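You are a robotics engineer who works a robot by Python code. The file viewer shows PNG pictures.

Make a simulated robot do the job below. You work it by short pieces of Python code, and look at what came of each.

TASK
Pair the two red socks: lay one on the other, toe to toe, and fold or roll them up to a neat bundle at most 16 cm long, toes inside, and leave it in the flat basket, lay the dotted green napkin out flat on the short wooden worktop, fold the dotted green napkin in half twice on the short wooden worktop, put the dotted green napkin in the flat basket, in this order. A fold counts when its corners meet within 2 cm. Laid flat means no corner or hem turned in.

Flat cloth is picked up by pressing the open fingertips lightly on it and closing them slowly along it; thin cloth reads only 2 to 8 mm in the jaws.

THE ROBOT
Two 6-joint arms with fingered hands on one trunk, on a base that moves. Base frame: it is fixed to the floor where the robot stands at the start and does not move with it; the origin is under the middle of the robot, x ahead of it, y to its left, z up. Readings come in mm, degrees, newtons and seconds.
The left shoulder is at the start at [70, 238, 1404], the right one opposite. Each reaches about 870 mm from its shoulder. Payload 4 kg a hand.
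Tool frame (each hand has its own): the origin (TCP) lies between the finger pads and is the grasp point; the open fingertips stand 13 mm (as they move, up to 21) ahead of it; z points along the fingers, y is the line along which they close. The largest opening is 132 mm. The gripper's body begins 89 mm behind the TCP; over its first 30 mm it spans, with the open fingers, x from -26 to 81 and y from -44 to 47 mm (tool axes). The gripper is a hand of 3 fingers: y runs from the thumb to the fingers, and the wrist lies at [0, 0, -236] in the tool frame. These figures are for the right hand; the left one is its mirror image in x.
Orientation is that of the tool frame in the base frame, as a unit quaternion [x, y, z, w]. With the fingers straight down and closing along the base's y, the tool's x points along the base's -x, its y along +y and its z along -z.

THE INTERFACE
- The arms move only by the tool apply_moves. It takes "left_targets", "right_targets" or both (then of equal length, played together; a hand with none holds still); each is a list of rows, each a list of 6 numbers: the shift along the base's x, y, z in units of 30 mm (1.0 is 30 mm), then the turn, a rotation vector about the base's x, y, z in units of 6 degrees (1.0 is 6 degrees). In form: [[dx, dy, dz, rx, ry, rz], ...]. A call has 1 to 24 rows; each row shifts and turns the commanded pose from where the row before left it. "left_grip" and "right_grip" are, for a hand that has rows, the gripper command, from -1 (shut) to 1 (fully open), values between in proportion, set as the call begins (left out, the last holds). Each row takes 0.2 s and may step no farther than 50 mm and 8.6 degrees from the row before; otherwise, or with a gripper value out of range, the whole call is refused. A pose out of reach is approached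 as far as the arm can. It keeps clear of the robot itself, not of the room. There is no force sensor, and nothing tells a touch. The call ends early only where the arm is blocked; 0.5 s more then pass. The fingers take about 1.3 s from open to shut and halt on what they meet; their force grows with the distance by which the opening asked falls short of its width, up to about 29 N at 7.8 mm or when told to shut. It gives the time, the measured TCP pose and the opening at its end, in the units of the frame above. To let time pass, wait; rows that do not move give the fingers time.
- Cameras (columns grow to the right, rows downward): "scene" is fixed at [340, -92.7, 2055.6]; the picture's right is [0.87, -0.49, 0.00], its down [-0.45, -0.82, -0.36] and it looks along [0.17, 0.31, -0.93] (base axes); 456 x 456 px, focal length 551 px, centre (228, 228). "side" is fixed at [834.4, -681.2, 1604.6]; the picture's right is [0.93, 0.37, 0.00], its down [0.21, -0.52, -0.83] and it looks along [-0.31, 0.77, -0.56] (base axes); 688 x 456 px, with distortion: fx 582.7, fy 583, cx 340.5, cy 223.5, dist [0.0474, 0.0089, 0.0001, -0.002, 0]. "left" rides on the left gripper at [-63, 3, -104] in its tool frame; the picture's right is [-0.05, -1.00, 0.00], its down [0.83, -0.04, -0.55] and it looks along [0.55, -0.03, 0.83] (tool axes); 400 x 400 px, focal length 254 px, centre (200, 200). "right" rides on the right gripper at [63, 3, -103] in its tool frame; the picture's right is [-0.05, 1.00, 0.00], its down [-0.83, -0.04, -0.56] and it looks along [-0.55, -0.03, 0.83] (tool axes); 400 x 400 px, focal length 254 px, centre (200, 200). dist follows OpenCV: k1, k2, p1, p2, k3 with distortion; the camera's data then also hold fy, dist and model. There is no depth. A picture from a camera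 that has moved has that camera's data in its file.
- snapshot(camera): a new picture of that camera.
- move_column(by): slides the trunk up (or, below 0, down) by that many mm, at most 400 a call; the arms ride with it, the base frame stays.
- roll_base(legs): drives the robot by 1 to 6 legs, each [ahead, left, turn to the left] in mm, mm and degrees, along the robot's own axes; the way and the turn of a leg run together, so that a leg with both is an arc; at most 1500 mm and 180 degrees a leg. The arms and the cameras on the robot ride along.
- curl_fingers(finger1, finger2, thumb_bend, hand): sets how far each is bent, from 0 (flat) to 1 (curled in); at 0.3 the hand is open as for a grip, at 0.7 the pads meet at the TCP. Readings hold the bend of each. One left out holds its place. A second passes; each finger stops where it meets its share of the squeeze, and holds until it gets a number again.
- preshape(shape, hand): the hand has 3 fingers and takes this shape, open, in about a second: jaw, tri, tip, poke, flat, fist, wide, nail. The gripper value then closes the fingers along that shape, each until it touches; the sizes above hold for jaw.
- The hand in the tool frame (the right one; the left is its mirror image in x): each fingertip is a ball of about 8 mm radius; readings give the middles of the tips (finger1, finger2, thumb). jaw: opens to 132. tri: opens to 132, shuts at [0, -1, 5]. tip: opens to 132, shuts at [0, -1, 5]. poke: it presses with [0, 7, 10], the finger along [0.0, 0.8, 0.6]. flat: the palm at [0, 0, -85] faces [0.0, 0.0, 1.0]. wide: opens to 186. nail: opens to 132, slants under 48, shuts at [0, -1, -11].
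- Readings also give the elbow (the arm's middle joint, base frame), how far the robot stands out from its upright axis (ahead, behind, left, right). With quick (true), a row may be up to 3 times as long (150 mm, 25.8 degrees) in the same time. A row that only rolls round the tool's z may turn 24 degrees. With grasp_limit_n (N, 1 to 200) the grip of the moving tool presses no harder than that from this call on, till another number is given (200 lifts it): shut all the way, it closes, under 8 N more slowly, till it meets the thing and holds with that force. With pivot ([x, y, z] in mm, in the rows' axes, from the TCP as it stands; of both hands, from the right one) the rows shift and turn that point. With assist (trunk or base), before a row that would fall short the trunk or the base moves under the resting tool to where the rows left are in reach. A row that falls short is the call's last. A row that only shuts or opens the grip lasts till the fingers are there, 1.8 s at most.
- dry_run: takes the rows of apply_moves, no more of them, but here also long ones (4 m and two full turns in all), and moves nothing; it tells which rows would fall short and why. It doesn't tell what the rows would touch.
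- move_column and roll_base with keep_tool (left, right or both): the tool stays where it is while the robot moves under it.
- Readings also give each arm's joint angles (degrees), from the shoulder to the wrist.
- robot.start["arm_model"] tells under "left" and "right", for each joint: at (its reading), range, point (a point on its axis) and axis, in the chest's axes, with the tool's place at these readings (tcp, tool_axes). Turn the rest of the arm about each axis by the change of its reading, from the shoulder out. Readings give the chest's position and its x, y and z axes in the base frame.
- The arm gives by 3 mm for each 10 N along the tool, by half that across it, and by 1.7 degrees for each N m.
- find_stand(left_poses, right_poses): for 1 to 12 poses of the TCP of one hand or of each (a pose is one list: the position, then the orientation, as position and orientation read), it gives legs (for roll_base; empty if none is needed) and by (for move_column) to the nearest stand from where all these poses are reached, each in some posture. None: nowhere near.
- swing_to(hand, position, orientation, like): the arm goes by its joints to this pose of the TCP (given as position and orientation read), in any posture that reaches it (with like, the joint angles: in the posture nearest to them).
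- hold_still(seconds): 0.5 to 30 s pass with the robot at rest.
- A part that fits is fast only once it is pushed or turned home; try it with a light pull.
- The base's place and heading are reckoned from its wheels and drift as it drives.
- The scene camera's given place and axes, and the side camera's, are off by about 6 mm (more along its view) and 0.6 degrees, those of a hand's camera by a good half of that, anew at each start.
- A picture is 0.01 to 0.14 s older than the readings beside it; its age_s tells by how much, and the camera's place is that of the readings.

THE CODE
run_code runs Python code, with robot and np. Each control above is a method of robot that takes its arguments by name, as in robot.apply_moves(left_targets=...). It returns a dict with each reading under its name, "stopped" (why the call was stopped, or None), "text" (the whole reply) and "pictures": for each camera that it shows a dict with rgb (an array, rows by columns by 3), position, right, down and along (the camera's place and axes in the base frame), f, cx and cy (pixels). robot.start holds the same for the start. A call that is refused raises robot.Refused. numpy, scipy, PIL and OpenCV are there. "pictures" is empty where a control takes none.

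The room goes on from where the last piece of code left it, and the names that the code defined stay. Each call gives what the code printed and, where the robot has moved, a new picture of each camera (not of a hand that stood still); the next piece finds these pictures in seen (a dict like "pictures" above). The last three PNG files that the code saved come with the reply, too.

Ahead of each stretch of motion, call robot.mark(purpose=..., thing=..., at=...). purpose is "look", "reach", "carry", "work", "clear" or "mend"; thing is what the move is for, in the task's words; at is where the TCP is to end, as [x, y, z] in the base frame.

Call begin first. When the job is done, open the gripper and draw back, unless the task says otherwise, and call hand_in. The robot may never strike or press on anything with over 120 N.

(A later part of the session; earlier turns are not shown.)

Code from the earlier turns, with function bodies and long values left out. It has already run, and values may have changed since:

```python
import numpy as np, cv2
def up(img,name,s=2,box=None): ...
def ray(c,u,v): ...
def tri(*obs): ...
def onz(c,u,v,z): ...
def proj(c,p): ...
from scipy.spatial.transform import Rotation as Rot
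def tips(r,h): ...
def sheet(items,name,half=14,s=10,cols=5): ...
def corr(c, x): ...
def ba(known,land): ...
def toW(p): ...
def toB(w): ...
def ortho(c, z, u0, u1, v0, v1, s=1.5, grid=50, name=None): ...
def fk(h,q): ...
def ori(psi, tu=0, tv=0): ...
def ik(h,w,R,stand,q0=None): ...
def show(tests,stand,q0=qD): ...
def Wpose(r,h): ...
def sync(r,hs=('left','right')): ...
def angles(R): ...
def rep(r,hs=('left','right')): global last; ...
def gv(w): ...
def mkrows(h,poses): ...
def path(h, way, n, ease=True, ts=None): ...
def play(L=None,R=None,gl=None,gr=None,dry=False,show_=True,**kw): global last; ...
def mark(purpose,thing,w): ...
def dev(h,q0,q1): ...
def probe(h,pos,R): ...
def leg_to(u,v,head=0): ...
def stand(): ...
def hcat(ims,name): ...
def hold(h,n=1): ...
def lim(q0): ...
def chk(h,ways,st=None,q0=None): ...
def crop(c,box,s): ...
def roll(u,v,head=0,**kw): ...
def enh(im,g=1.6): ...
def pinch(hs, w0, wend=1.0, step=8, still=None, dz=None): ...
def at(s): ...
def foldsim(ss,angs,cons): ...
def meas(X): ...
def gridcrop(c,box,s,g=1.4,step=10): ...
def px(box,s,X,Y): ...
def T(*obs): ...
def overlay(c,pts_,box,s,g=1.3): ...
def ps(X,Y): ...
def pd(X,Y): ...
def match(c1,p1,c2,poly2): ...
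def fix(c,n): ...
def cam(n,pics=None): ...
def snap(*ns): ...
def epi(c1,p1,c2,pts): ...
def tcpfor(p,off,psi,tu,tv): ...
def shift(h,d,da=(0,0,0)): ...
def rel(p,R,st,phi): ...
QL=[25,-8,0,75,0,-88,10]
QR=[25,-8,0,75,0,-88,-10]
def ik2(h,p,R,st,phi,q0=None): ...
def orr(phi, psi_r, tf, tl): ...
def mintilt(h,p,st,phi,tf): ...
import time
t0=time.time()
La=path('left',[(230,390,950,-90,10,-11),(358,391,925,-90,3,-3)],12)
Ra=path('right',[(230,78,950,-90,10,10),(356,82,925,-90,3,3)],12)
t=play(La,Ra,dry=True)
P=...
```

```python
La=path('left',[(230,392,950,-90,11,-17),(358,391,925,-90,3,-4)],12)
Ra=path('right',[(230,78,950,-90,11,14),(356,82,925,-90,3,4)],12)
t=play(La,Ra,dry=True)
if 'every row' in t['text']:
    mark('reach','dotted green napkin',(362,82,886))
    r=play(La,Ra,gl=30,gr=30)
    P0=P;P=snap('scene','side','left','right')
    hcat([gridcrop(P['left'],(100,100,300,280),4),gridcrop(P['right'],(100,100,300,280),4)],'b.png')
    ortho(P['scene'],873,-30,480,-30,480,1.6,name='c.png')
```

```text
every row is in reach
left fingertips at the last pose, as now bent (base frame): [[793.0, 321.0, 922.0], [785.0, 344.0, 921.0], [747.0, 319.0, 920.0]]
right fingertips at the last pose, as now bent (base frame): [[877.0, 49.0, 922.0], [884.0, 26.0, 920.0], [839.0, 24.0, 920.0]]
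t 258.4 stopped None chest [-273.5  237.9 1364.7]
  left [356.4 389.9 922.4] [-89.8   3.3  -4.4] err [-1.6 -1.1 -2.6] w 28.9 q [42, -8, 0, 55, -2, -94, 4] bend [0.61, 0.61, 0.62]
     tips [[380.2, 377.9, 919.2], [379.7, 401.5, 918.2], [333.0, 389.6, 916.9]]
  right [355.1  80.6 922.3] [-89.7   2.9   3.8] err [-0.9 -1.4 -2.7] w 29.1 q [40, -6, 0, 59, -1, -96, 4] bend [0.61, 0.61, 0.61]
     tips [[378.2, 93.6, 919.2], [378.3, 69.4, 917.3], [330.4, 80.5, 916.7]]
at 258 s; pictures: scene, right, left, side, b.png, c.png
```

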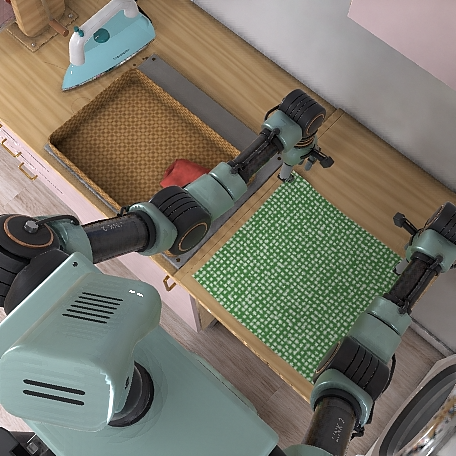

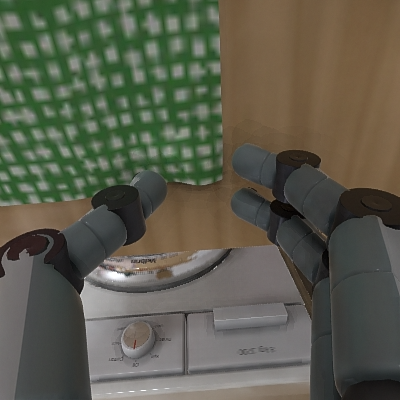

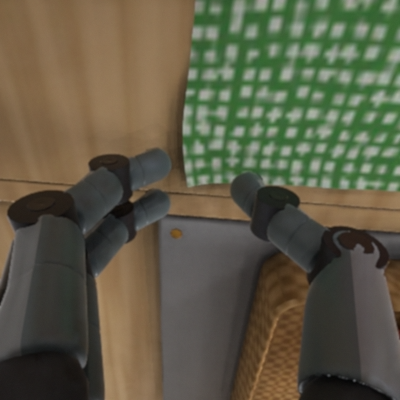

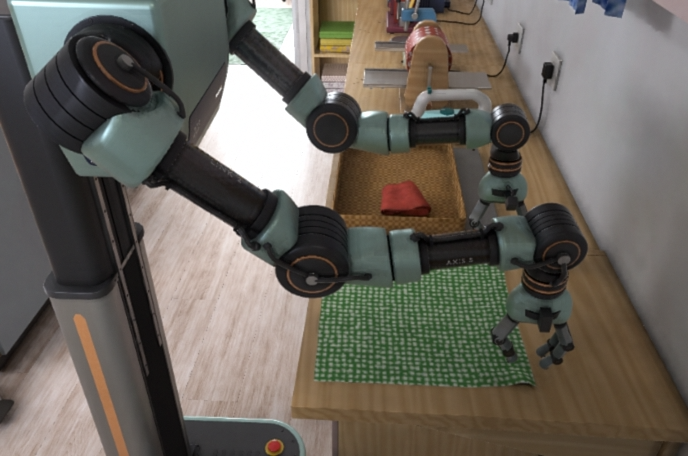

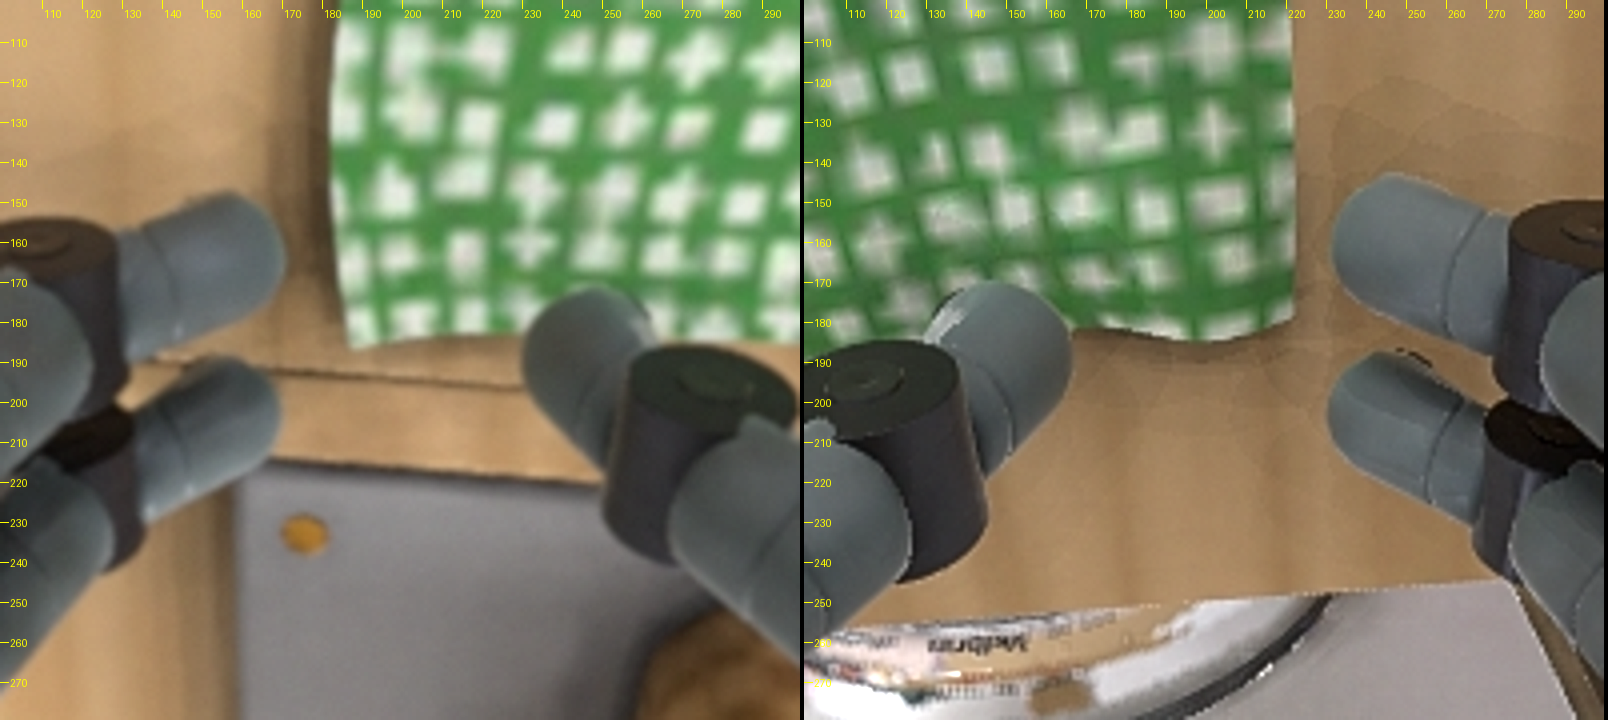

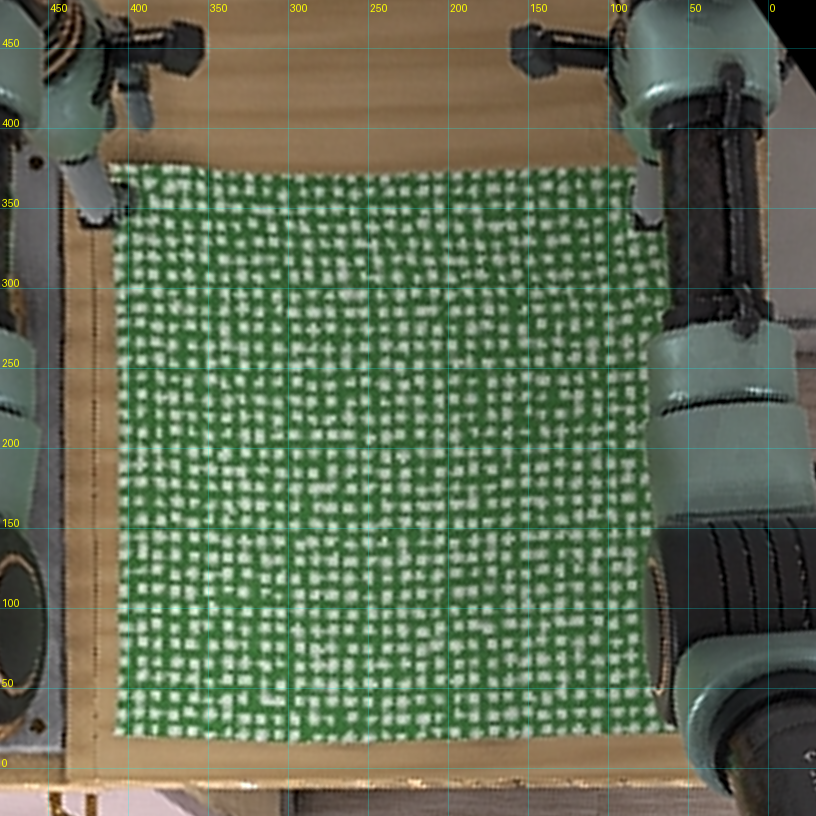

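```python
print('K4',T((P['left'],186.5,186.5),(P0['side'],290+1047/5-.5,220+146/5-.5)),[toW(onz(P['left'],186.5,186.5,z)) for z in(874,885)])
print('hemL',[toW(onz(P['left'],182,130,z)) for z in(874,885)],toW(onz(P['left'],196,5,874)),toW(onz(P['left'],395,193,874)))
print('K1',T((P['right'],222,178.5),(P0['side'],290+1228/5-.5,220+830/5-.5)),toW(onz(P['right'],222,178.5,874)),toW(onz(P['right'],221,110,874)),toW(onz(P['right'],3,205,874)))
print('s1',toW(onz(P['left'],175.5,233,870)))
def leg_px(c,w): return proj(c,toB(np.array(w,float))).round(1)
```

```text
K4 (array([367.9, 405.5, 890.1]), [1.3, 1.3]) [array([367.9, 414.1, 874. ]), array([367. , 408.5, 885. ])]
hemL [array([372. , 374.9, 874. ]), array([370.8, 372. , 885. ])] [366.4 311.8 874. ] [226.1 407.1 874. ]
K1 (array([372. ,  60. , 878.7]), [0.5, 0.5]) [372.2  57.8 874. ] [372.  103.6 874. ] [218.9  50.2 874. ]
s1 [375.8 458.4 870. ]
at 258 s; pictures: none, as the robot has not moved
```

```python
mark('work','dotted green napkin',(340,389,888))
La=path('left',[(334,386,906,-90,1,-3),(341,390,888.5,-90,0,-3)],5)+[None]*0
Ra=path('right',[(334,80,906,-90,1,3),(337,79,888.5,-90,0,3)],5)
r=play(La+[La[-1]]*4,Ra+[Ra[-1]]*4)
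Pp=snap('side','left','right')
mark('reach','dotted green napkin',(358,390,908))
r=play(path('left',[(343,390,905,-90,1,-3),(358,390,914,-90,1,-3)],4),path('right',[(339,79,905,-90,1,3),(358,79,914,-90,1,3)],4))
P=snap('scene','side','left','right')
hcat([gridcrop(Pp['left'],(100,100,300,280),4),gridcrop(Pp['right'],(100,100,300,280),4)],'a.png')
hcat([gridcrop(P['left'],(100,100,300,280),4),gridcrop(P['right'],(100,100,300,280),4)],'b.png')
enh(crop(P['side'],(440,220,570,410),5),1.3).save('c.png')
```

```text
t 261.4 stopped None chest [-273.3  237.9 1364.6]
  left [338.6 391.3 887.6] [-90.1   0.2  -3.1] err [-2.4  1.3 -0.9] w 29.2 q [41, -9, 0, 51, -3, -91, 4] bend [0.61, 0.61, 0.61]
     tips [[362.1, 379.3, 882.8], [361.7, 402.9, 882.3], [314.9, 391.3, 883.4]]
  right [335.7  80.4 887.8] [-89.8   0.1   2.9] err [-1.3  1.4 -0.7] w 29.7 q [39, -6, 0, 55, -2, -93, 5] bend [0.61, 0.61, 0.61]
     tips [[358.7, 93.4, 883.4], [358.7, 69.1, 881.9], [310.9, 80.3, 883.4]]
t 262.8 stopped None chest [-273.4  237.9 1364.6]
  left [356.6 390.5 912.9] [-90.1   1.2  -3.1] err [-1.4  0.5 -1.1] w 29.0 q [44, -8, 0, 49, -3, -92, 5] bend [0.61, 0.61, 0.62]
     tips [[380.1, 378.5, 908.5], [379.8, 402.1, 908.0], [332.9, 390.4, 908.3]]
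  right [357.1  78.5 912.6] [-89.8   0.8   2.8] err [-0.9 -0.5 -1.4] w 29.0 q [43, -6, 0, 52, -2, -94, 5] bend [0.61, 0.61, 0.61]
     tips [[380.2, 91.4, 908.4], [380.0, 66.8, 906.3], [332.3, 78.3, 908.0]]
at 263 s; pictures: scene, right, left, side, a.png, b.png, c.png
```

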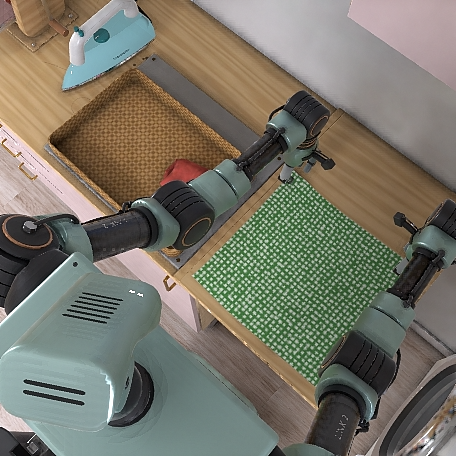

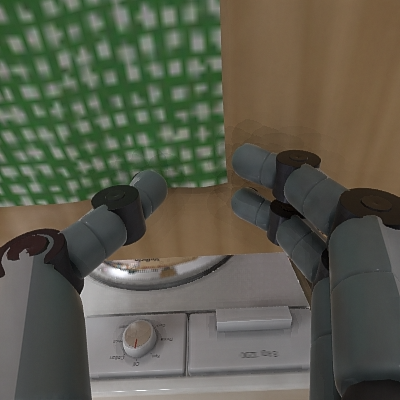

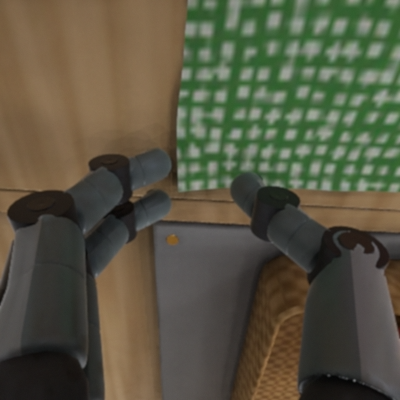

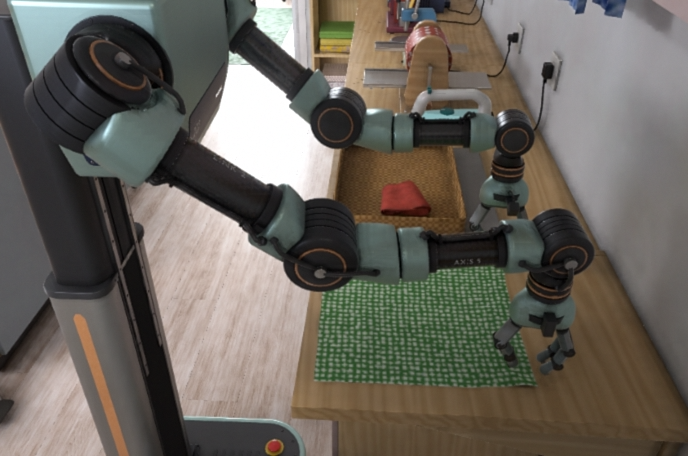

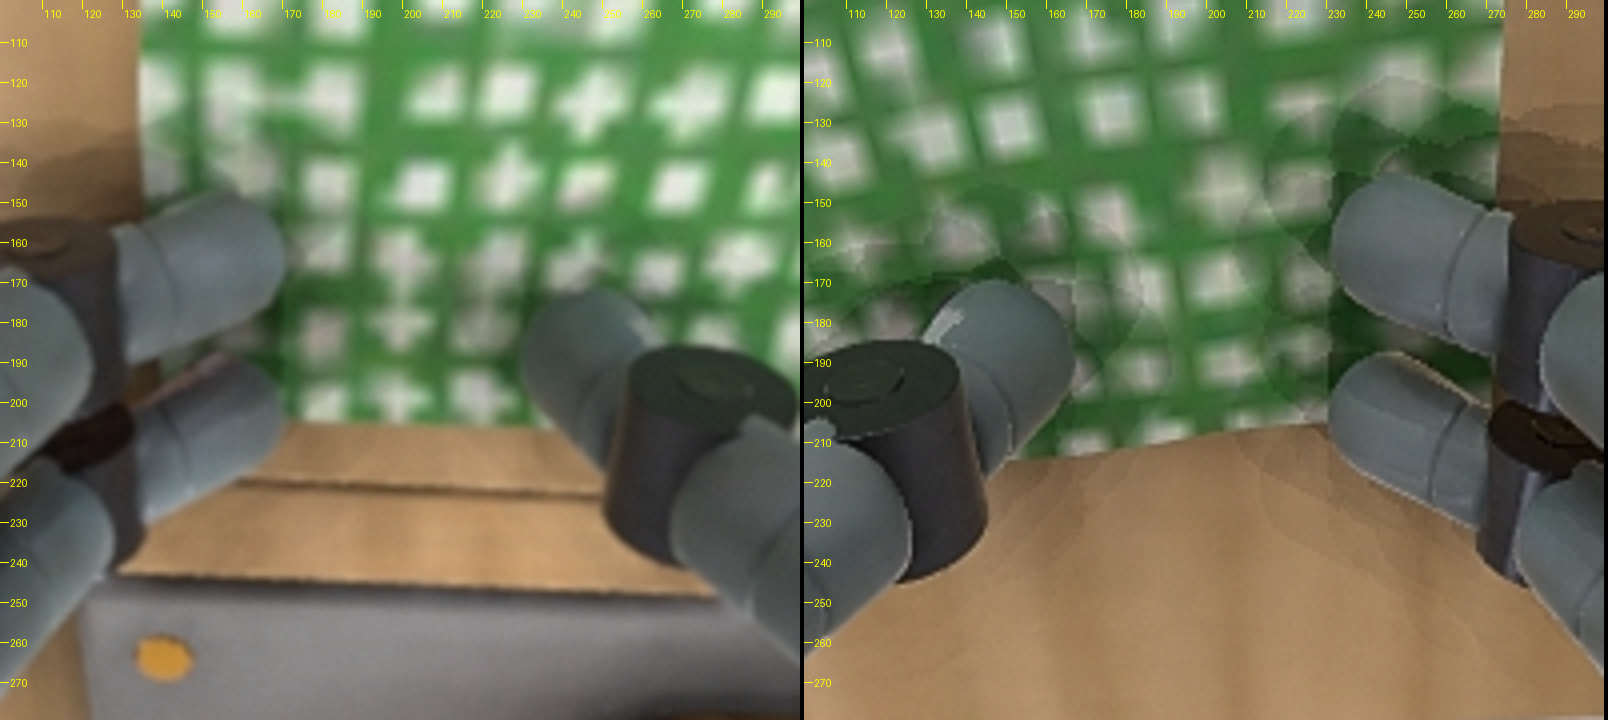

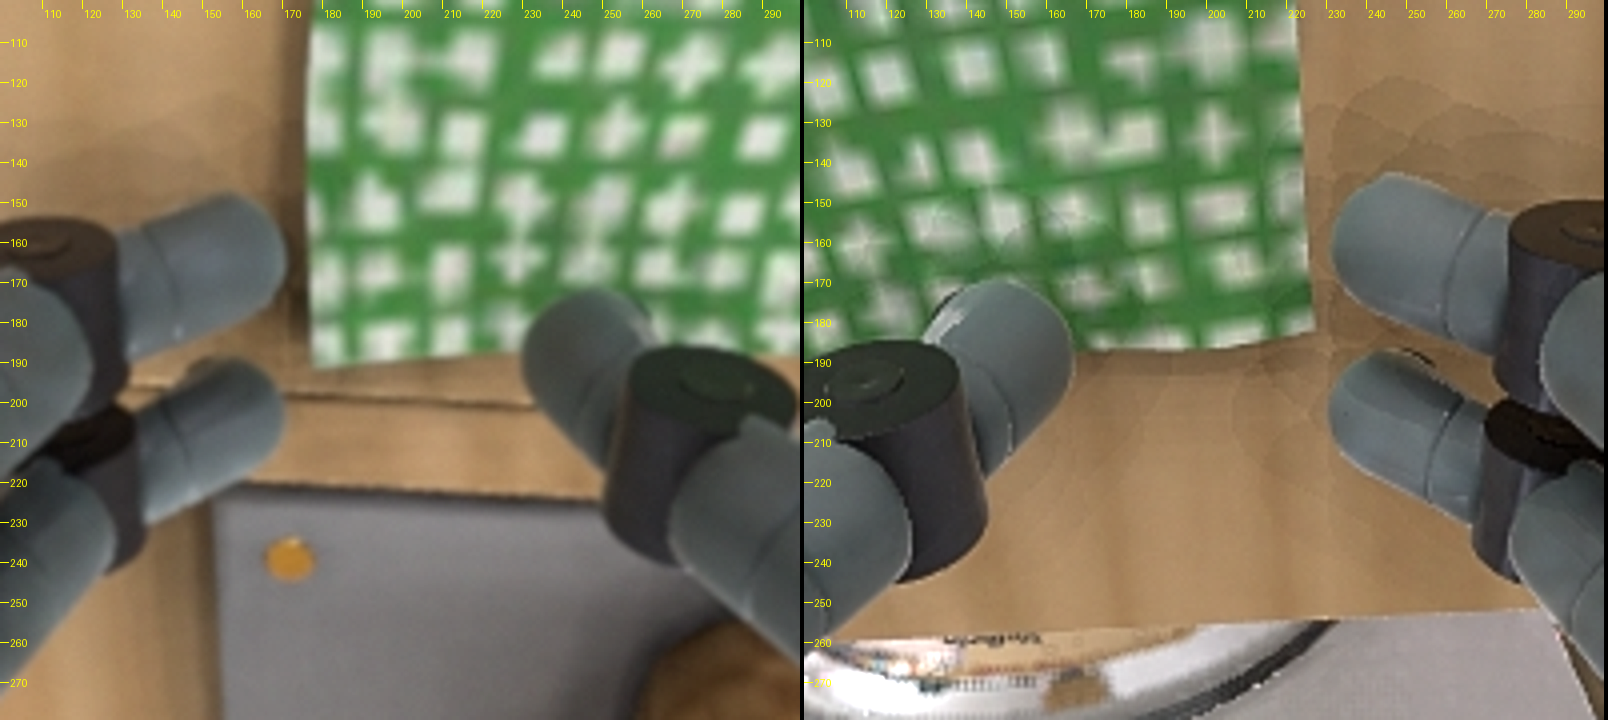

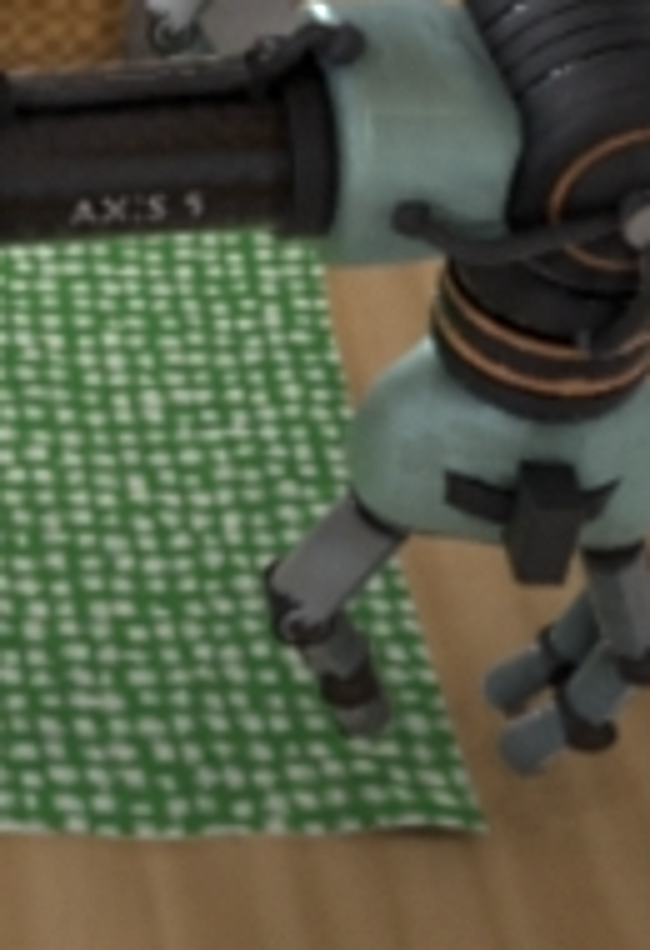

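```python
mark('reach','dotted green napkin',(363,77,888))
r=play(path('left',[(363,391,900,-90,0,-2),(363,391,888,-90,-0.5,-2)],4),path('right',[(364,77,900,-90,0,2),(364,76,888,-90,-0.5,2)],4))
r=pinch(['left','right'],30,1.0,step=8,still={'left':-1,'right':-1})
r=play(hold('left',2),hold('right',2),gl=0,gr=0,grasp_limit_n=14)
P=snap('side','left','right')
hcat([gridcrop(P['left'],(100,100,300,280),4),gridcrop(P['right'],(100,100,300,280),4)],'b.png')
enh(crop(P['side'],(470,300,570,410),7),1.3).save('c.png')
```

```text
t 265.0 stopped None chest [-271.9  237.9 1364.5]
  left [362.4 390.6 887.9] [-89.9  -0.1  -2. ] err [-0.6 -0.4 -0.1] w 32.2 q [49, -8, 0, 36, -3, -85, 6] bend [0.61, 0.61, 0.6]
     tips [[385.9, 378.7, 882.8], [385.5, 402.4, 882.8], [337.3, 390.1, 884.6]]
  right [363.2  76.1 888.7] [-89.8  -0.5   1.9] err [-0.8  0.1  0.7] w 30.2 q [47, -6, 0, 40, -2, -88, 5] bend [0.61, 0.61, 0.61]
     tips [[386.1, 89.0, 883.8], [387.1, 64.8, 883.5], [338.3, 75.9, 884.6]]
22.8 [(23.4, 887.4), (22.8, 887.1)]
15.5 [(16.0, 888.3), (15.1, 887.1)]
8.2 [(8.9, 888.0), (8.0, 888.4)]
1.0 [(0.1, 888.4), (0.1, 888.3)]
t 268.7 stopped None chest [-272.3  238.  1364.5]
  left [347.  391.8 888.4] [-90.1  -0.1  -2. ] err [-1.5  0.8  0.4] w 0.1 q [44, -9, 0, 46, -4, -90, 5] bend [0.71, 0.71, 0.7]
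     tips [[351.8, 379.7, 883.1], [353.1, 403.7, 883.4], [340.4, 391.3, 883.4]]
  right [346.7  77.8 888.3] [-89.8  -0.5   1.9] err [-2.8  1.8  0.3] w 0.1 q [42, -6, 0, 49, -3, -92, 5] bend [0.71, 0.71, 0.7]
     tips [[351.7, 89.8, 882.8], [350.2, 65.9, 882.5], [339.6, 76.7, 883.2]]
t 269.7 stopped None chest [-272.1  237.9 1364.5]
  left [347.3 392.  888.3] [-89.9  -0.1  -2. ] err [-1.2  1.   0.3] w 0.1 q [44, -9, 0, 46, -4, -90, 5] bend [0.72, 0.72, 0.7]
     tips [[349.3, 380.0, 884.0], [349.7, 403.9, 883.1], [346.2, 391.9, 884.7]]
  right [346.8  78.1 888.1] [-89.8  -0.5   1.9] err [-2.7  2.1  0.1] w 0.1 q [42, -6, 0, 49, -3, -92, 5] bend [0.73, 0.73, 0.7]
     tips [[347.4, 90.3, 883.4], [347.7, 67.0, 881.7], [343.8, 78.2, 884.2]]
at 270 s; pictures: scene, right, left, side, b.png, c.png
```

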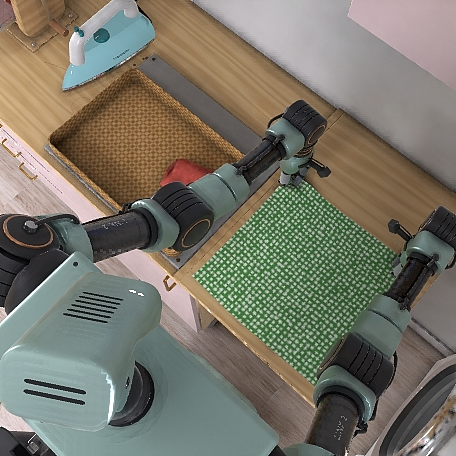

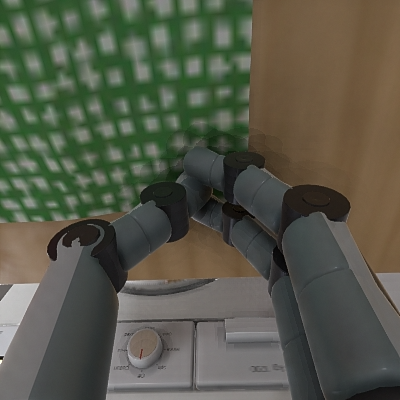

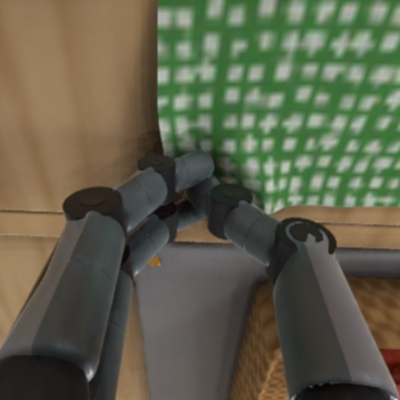

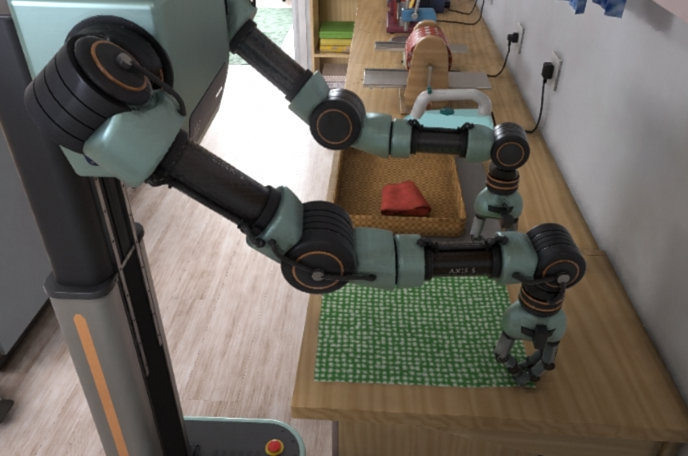

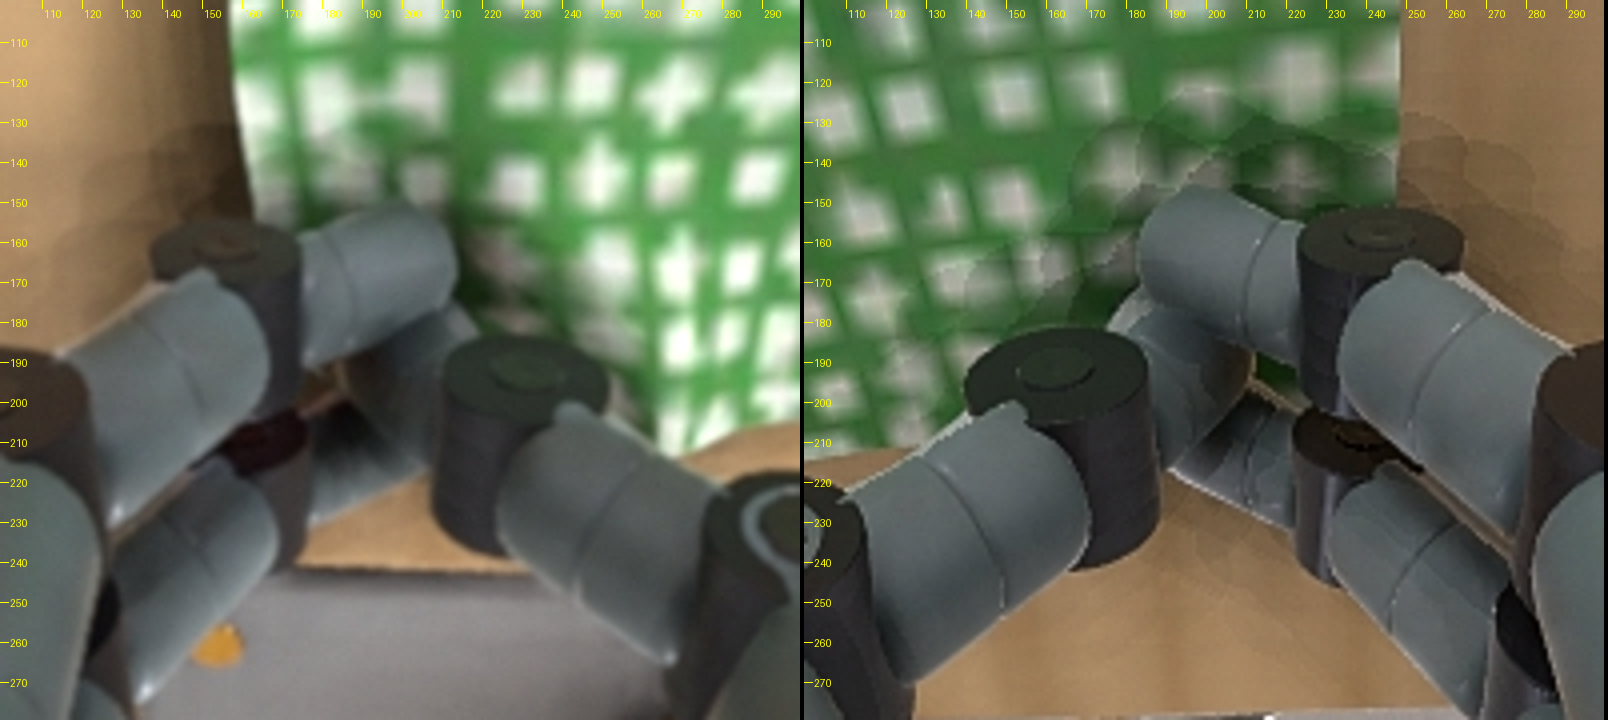

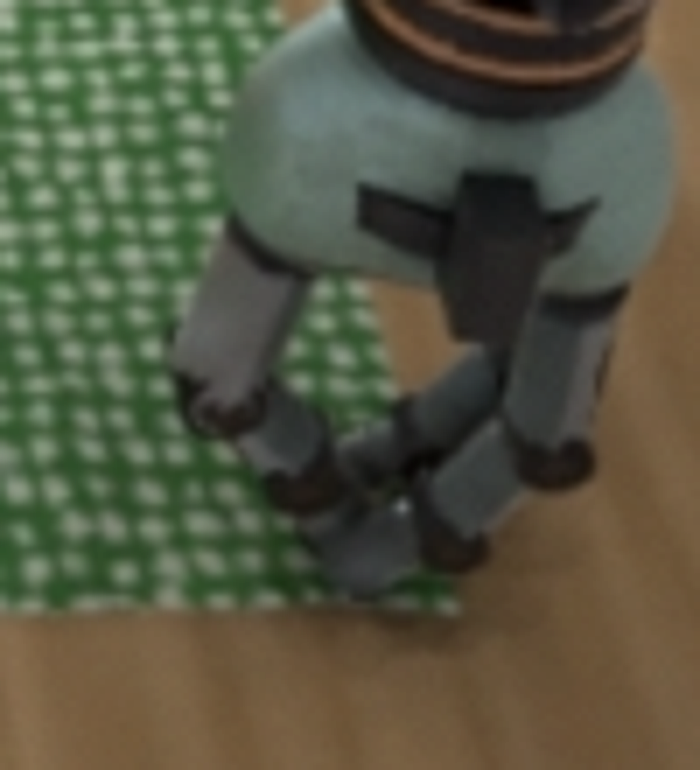

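```python
mark('mend','dotted green napkin',(356,78,908))
r=play(path('left',[shift('left',(0,0,16))],2),path('right',[shift('right',(0,0,16))],2))
P1=snap('left','right')
hcat([gridcrop(P1['left'],(100,100,300,280),4),gridcrop(P1['right'],(100,100,300,280),4)],'a.png')
```

```text
t 270.9 stopped None chest [-272.1  237.8 1364.5]
  left [347.4 391.3 903.7] [-90.1  -0.1  -2. ] err [-1.1  0.3 -0.3] w 0.1 q [43, -9, 0, 50, -4, -93, 5] bend [0.72, 0.72, 0.7]
     tips [[349.3, 379.2, 899.4], [349.8, 403.1, 898.5], [346.3, 391.2, 900.1]]
  right [346.8  75.9 903.7] [-89.8  -0.5   1.9] err [-2.7 -0.1 -0.3] w 0.1 q [42, -6, 0, 53, -3, -95, 5] bend [0.72, 0.72, 0.7]
     tips [[349.7, 88.8, 899.0], [349.3, 64.7, 897.6], [342.5, 76.7, 900.6]]
at 271 s; pictures: scene, right, left, side, a.png
```

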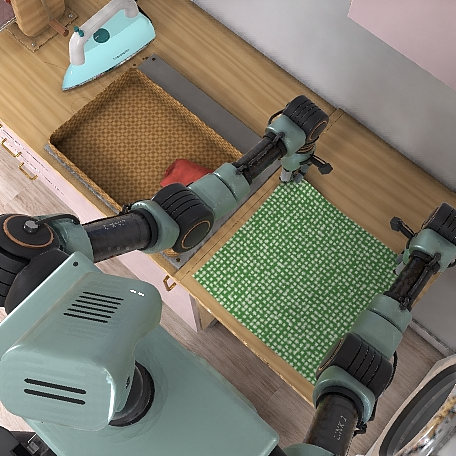

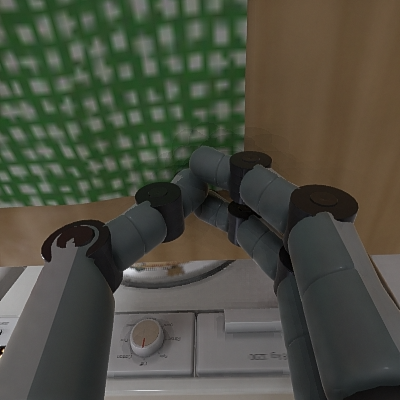

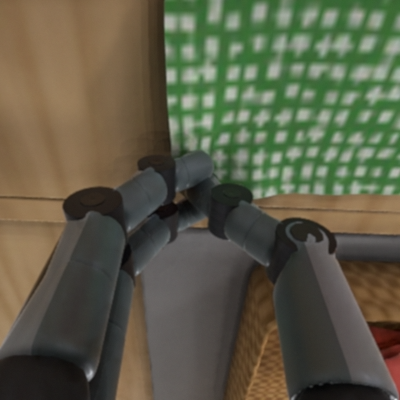

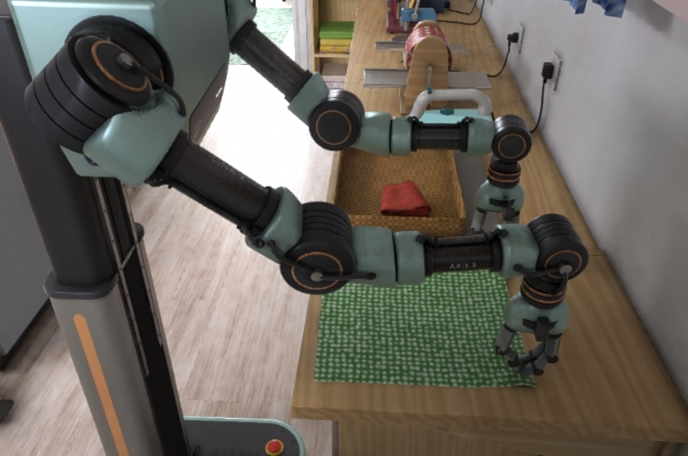

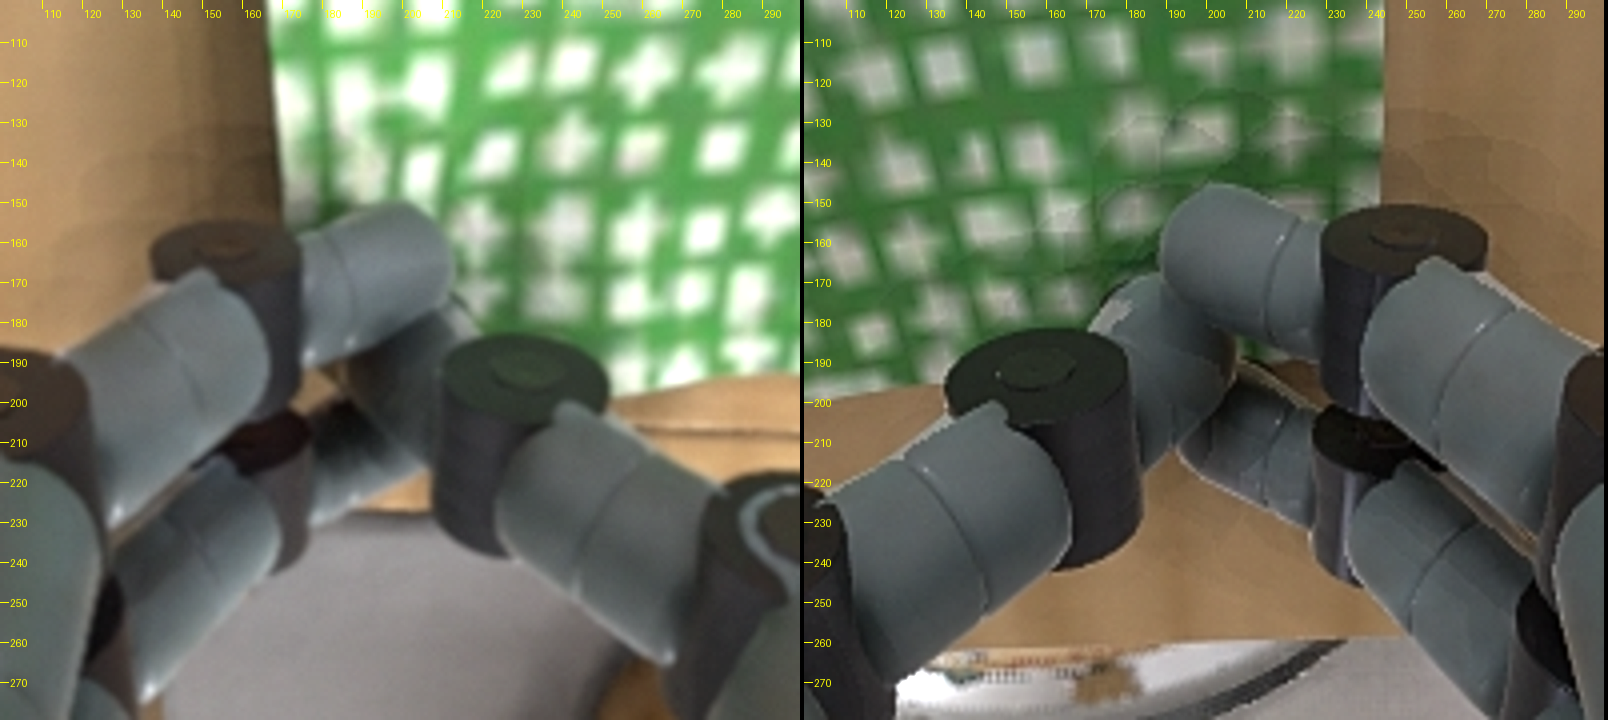

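```python
P=snap('scene','side','left')
hcat([gridcrop(P['scene'],(265,145,335,215),10,1.4),gridcrop(P['side'],(460,200,540,270),10,1.4)],'a.png')
hcat([gridcrop(P['left'],(140,130,280,240),10,1.8)],'b.png')
print(leg_px(P['left'],[(372,410,875),(372,380,875),(320,409,875),(300,408,875)]))
```

```text
[[156.7 192.3]
 [154.7 146. ]
 [240.  194.3]
 [271.9 194.3]]
at 273 s; pictures: a.png, b.png
```

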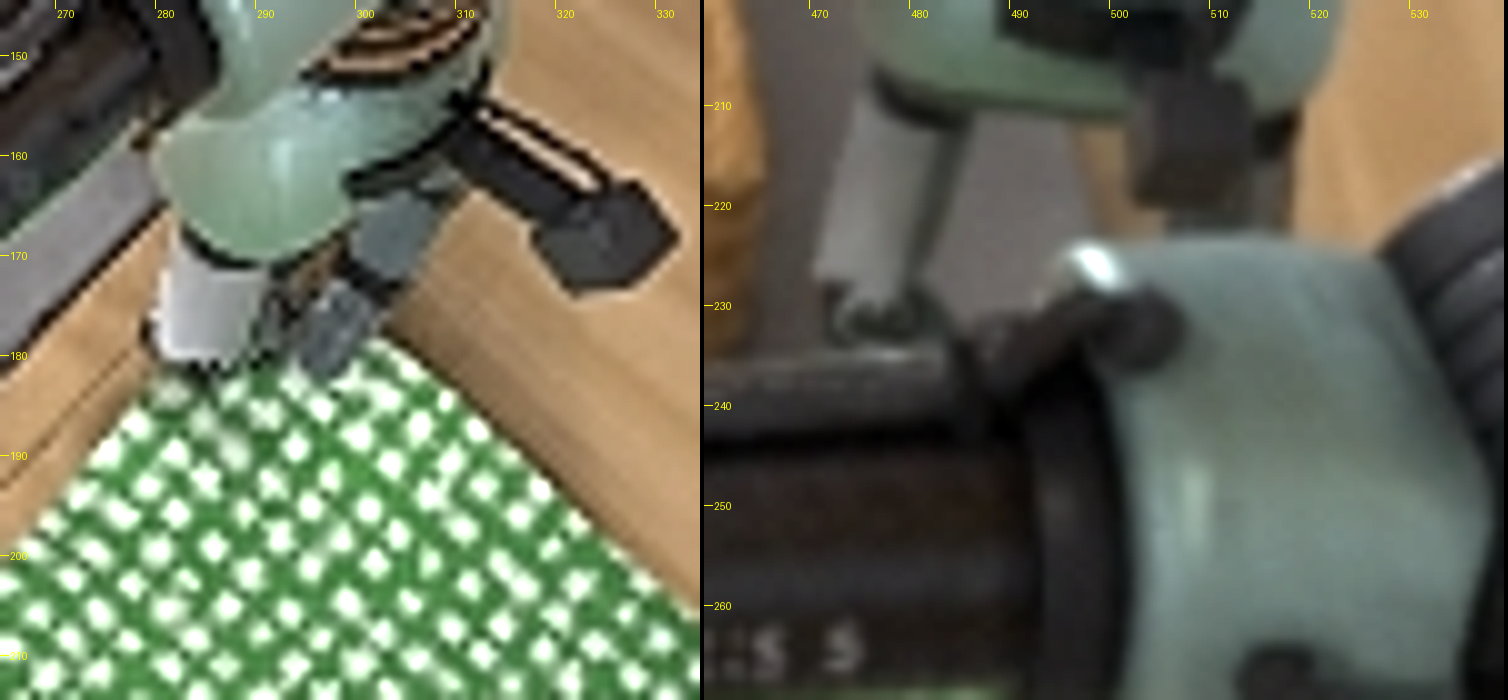

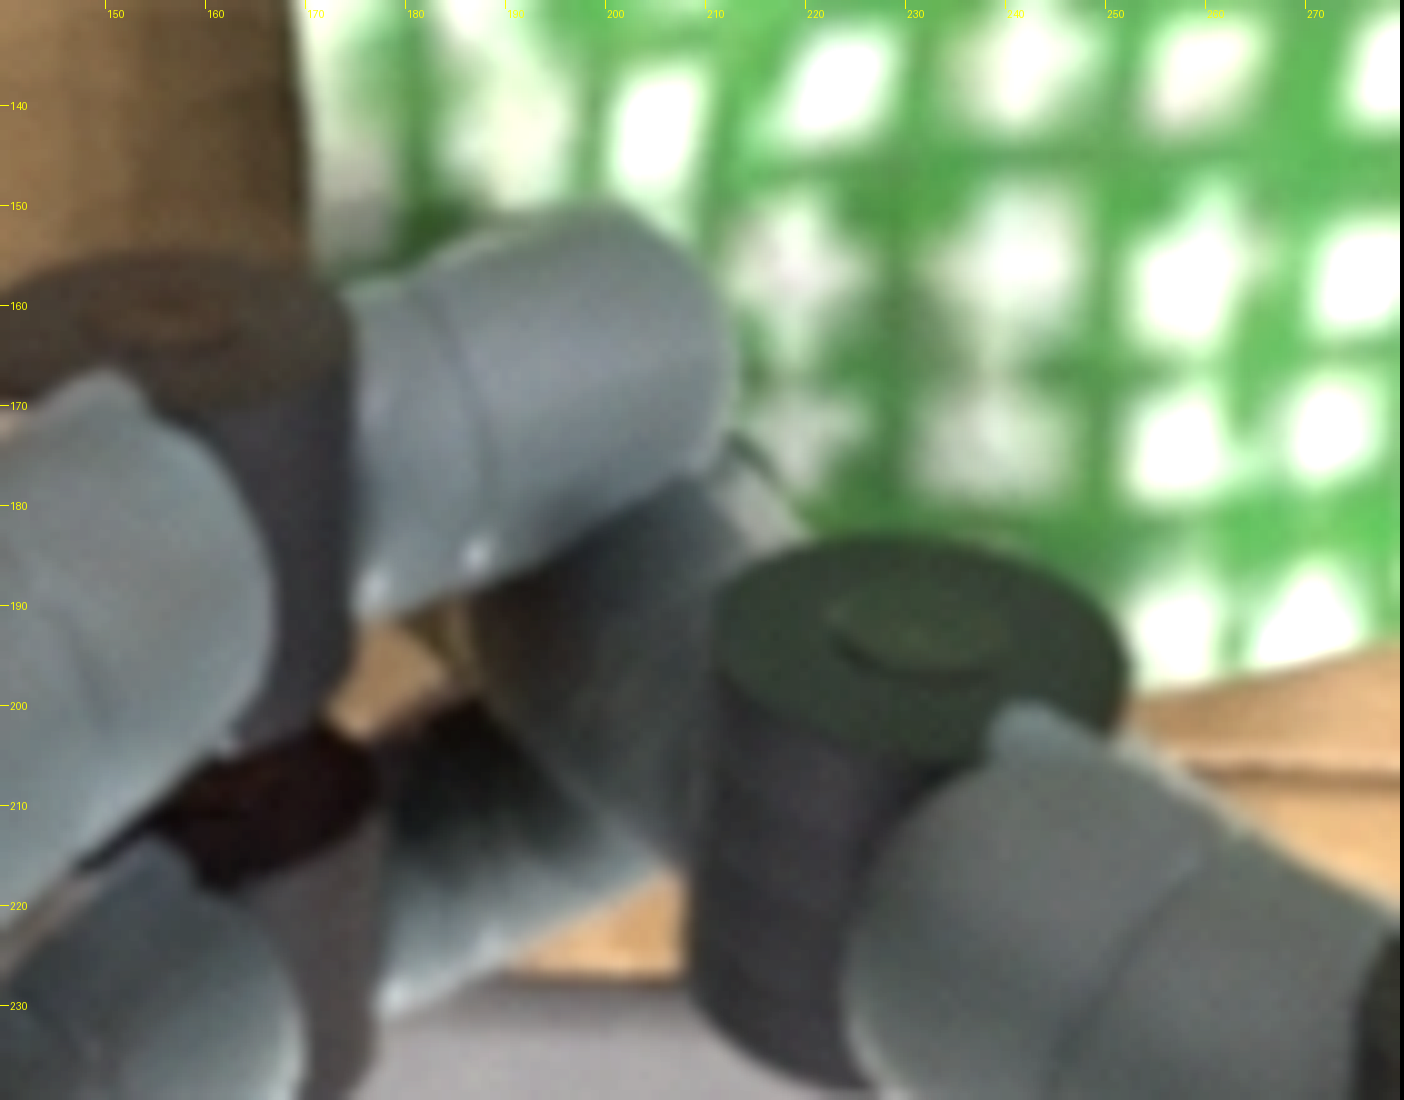

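```python
r=play(path('left',[(352,391,908,-90,0,-2)],3),path('right',[(351,77,906,-90,0,2)],3),gl=30,gr=30,grasp_limit_n=200)
P=snap('scene','side','left','right')
hcat([gridcrop(P['left'],(100,100,300,280),4),gridcrop(P['right'],(100,100,300,280),4)],'b.png')
ortho(P['scene'],873,250,450,280,480,4,name='c.png')
```

```text
t 276.4 stopped None chest [-272.1  237.9 1364.5]
  left [351.  392.9 906.9] [-90.1  -0.1  -2. ] err [-1.   1.9 -1.1] w 31.6 q [44, -9, 0, 49, -4, -93, 5] bend [0.61, 0.61, 0.6]
     tips [[374.1, 380.6, 902.4], [374.8, 405.1, 901.0], [326.8, 393.0, 902.9]]
  right [348.8  77.5 905.8] [-89.8   0.1   2. ] err [-2.2  0.5 -0.2] w 29.2 q [41, -6, 0, 53, -3, -95, 5] bend [0.61, 0.61, 0.61]
     tips [[371.6, 90.6, 900.7], [372.0, 66.3, 900.7], [324.5, 77.8, 902.3]]
at 276 s; pictures: scene, right, left, side, b.png, c.png
```

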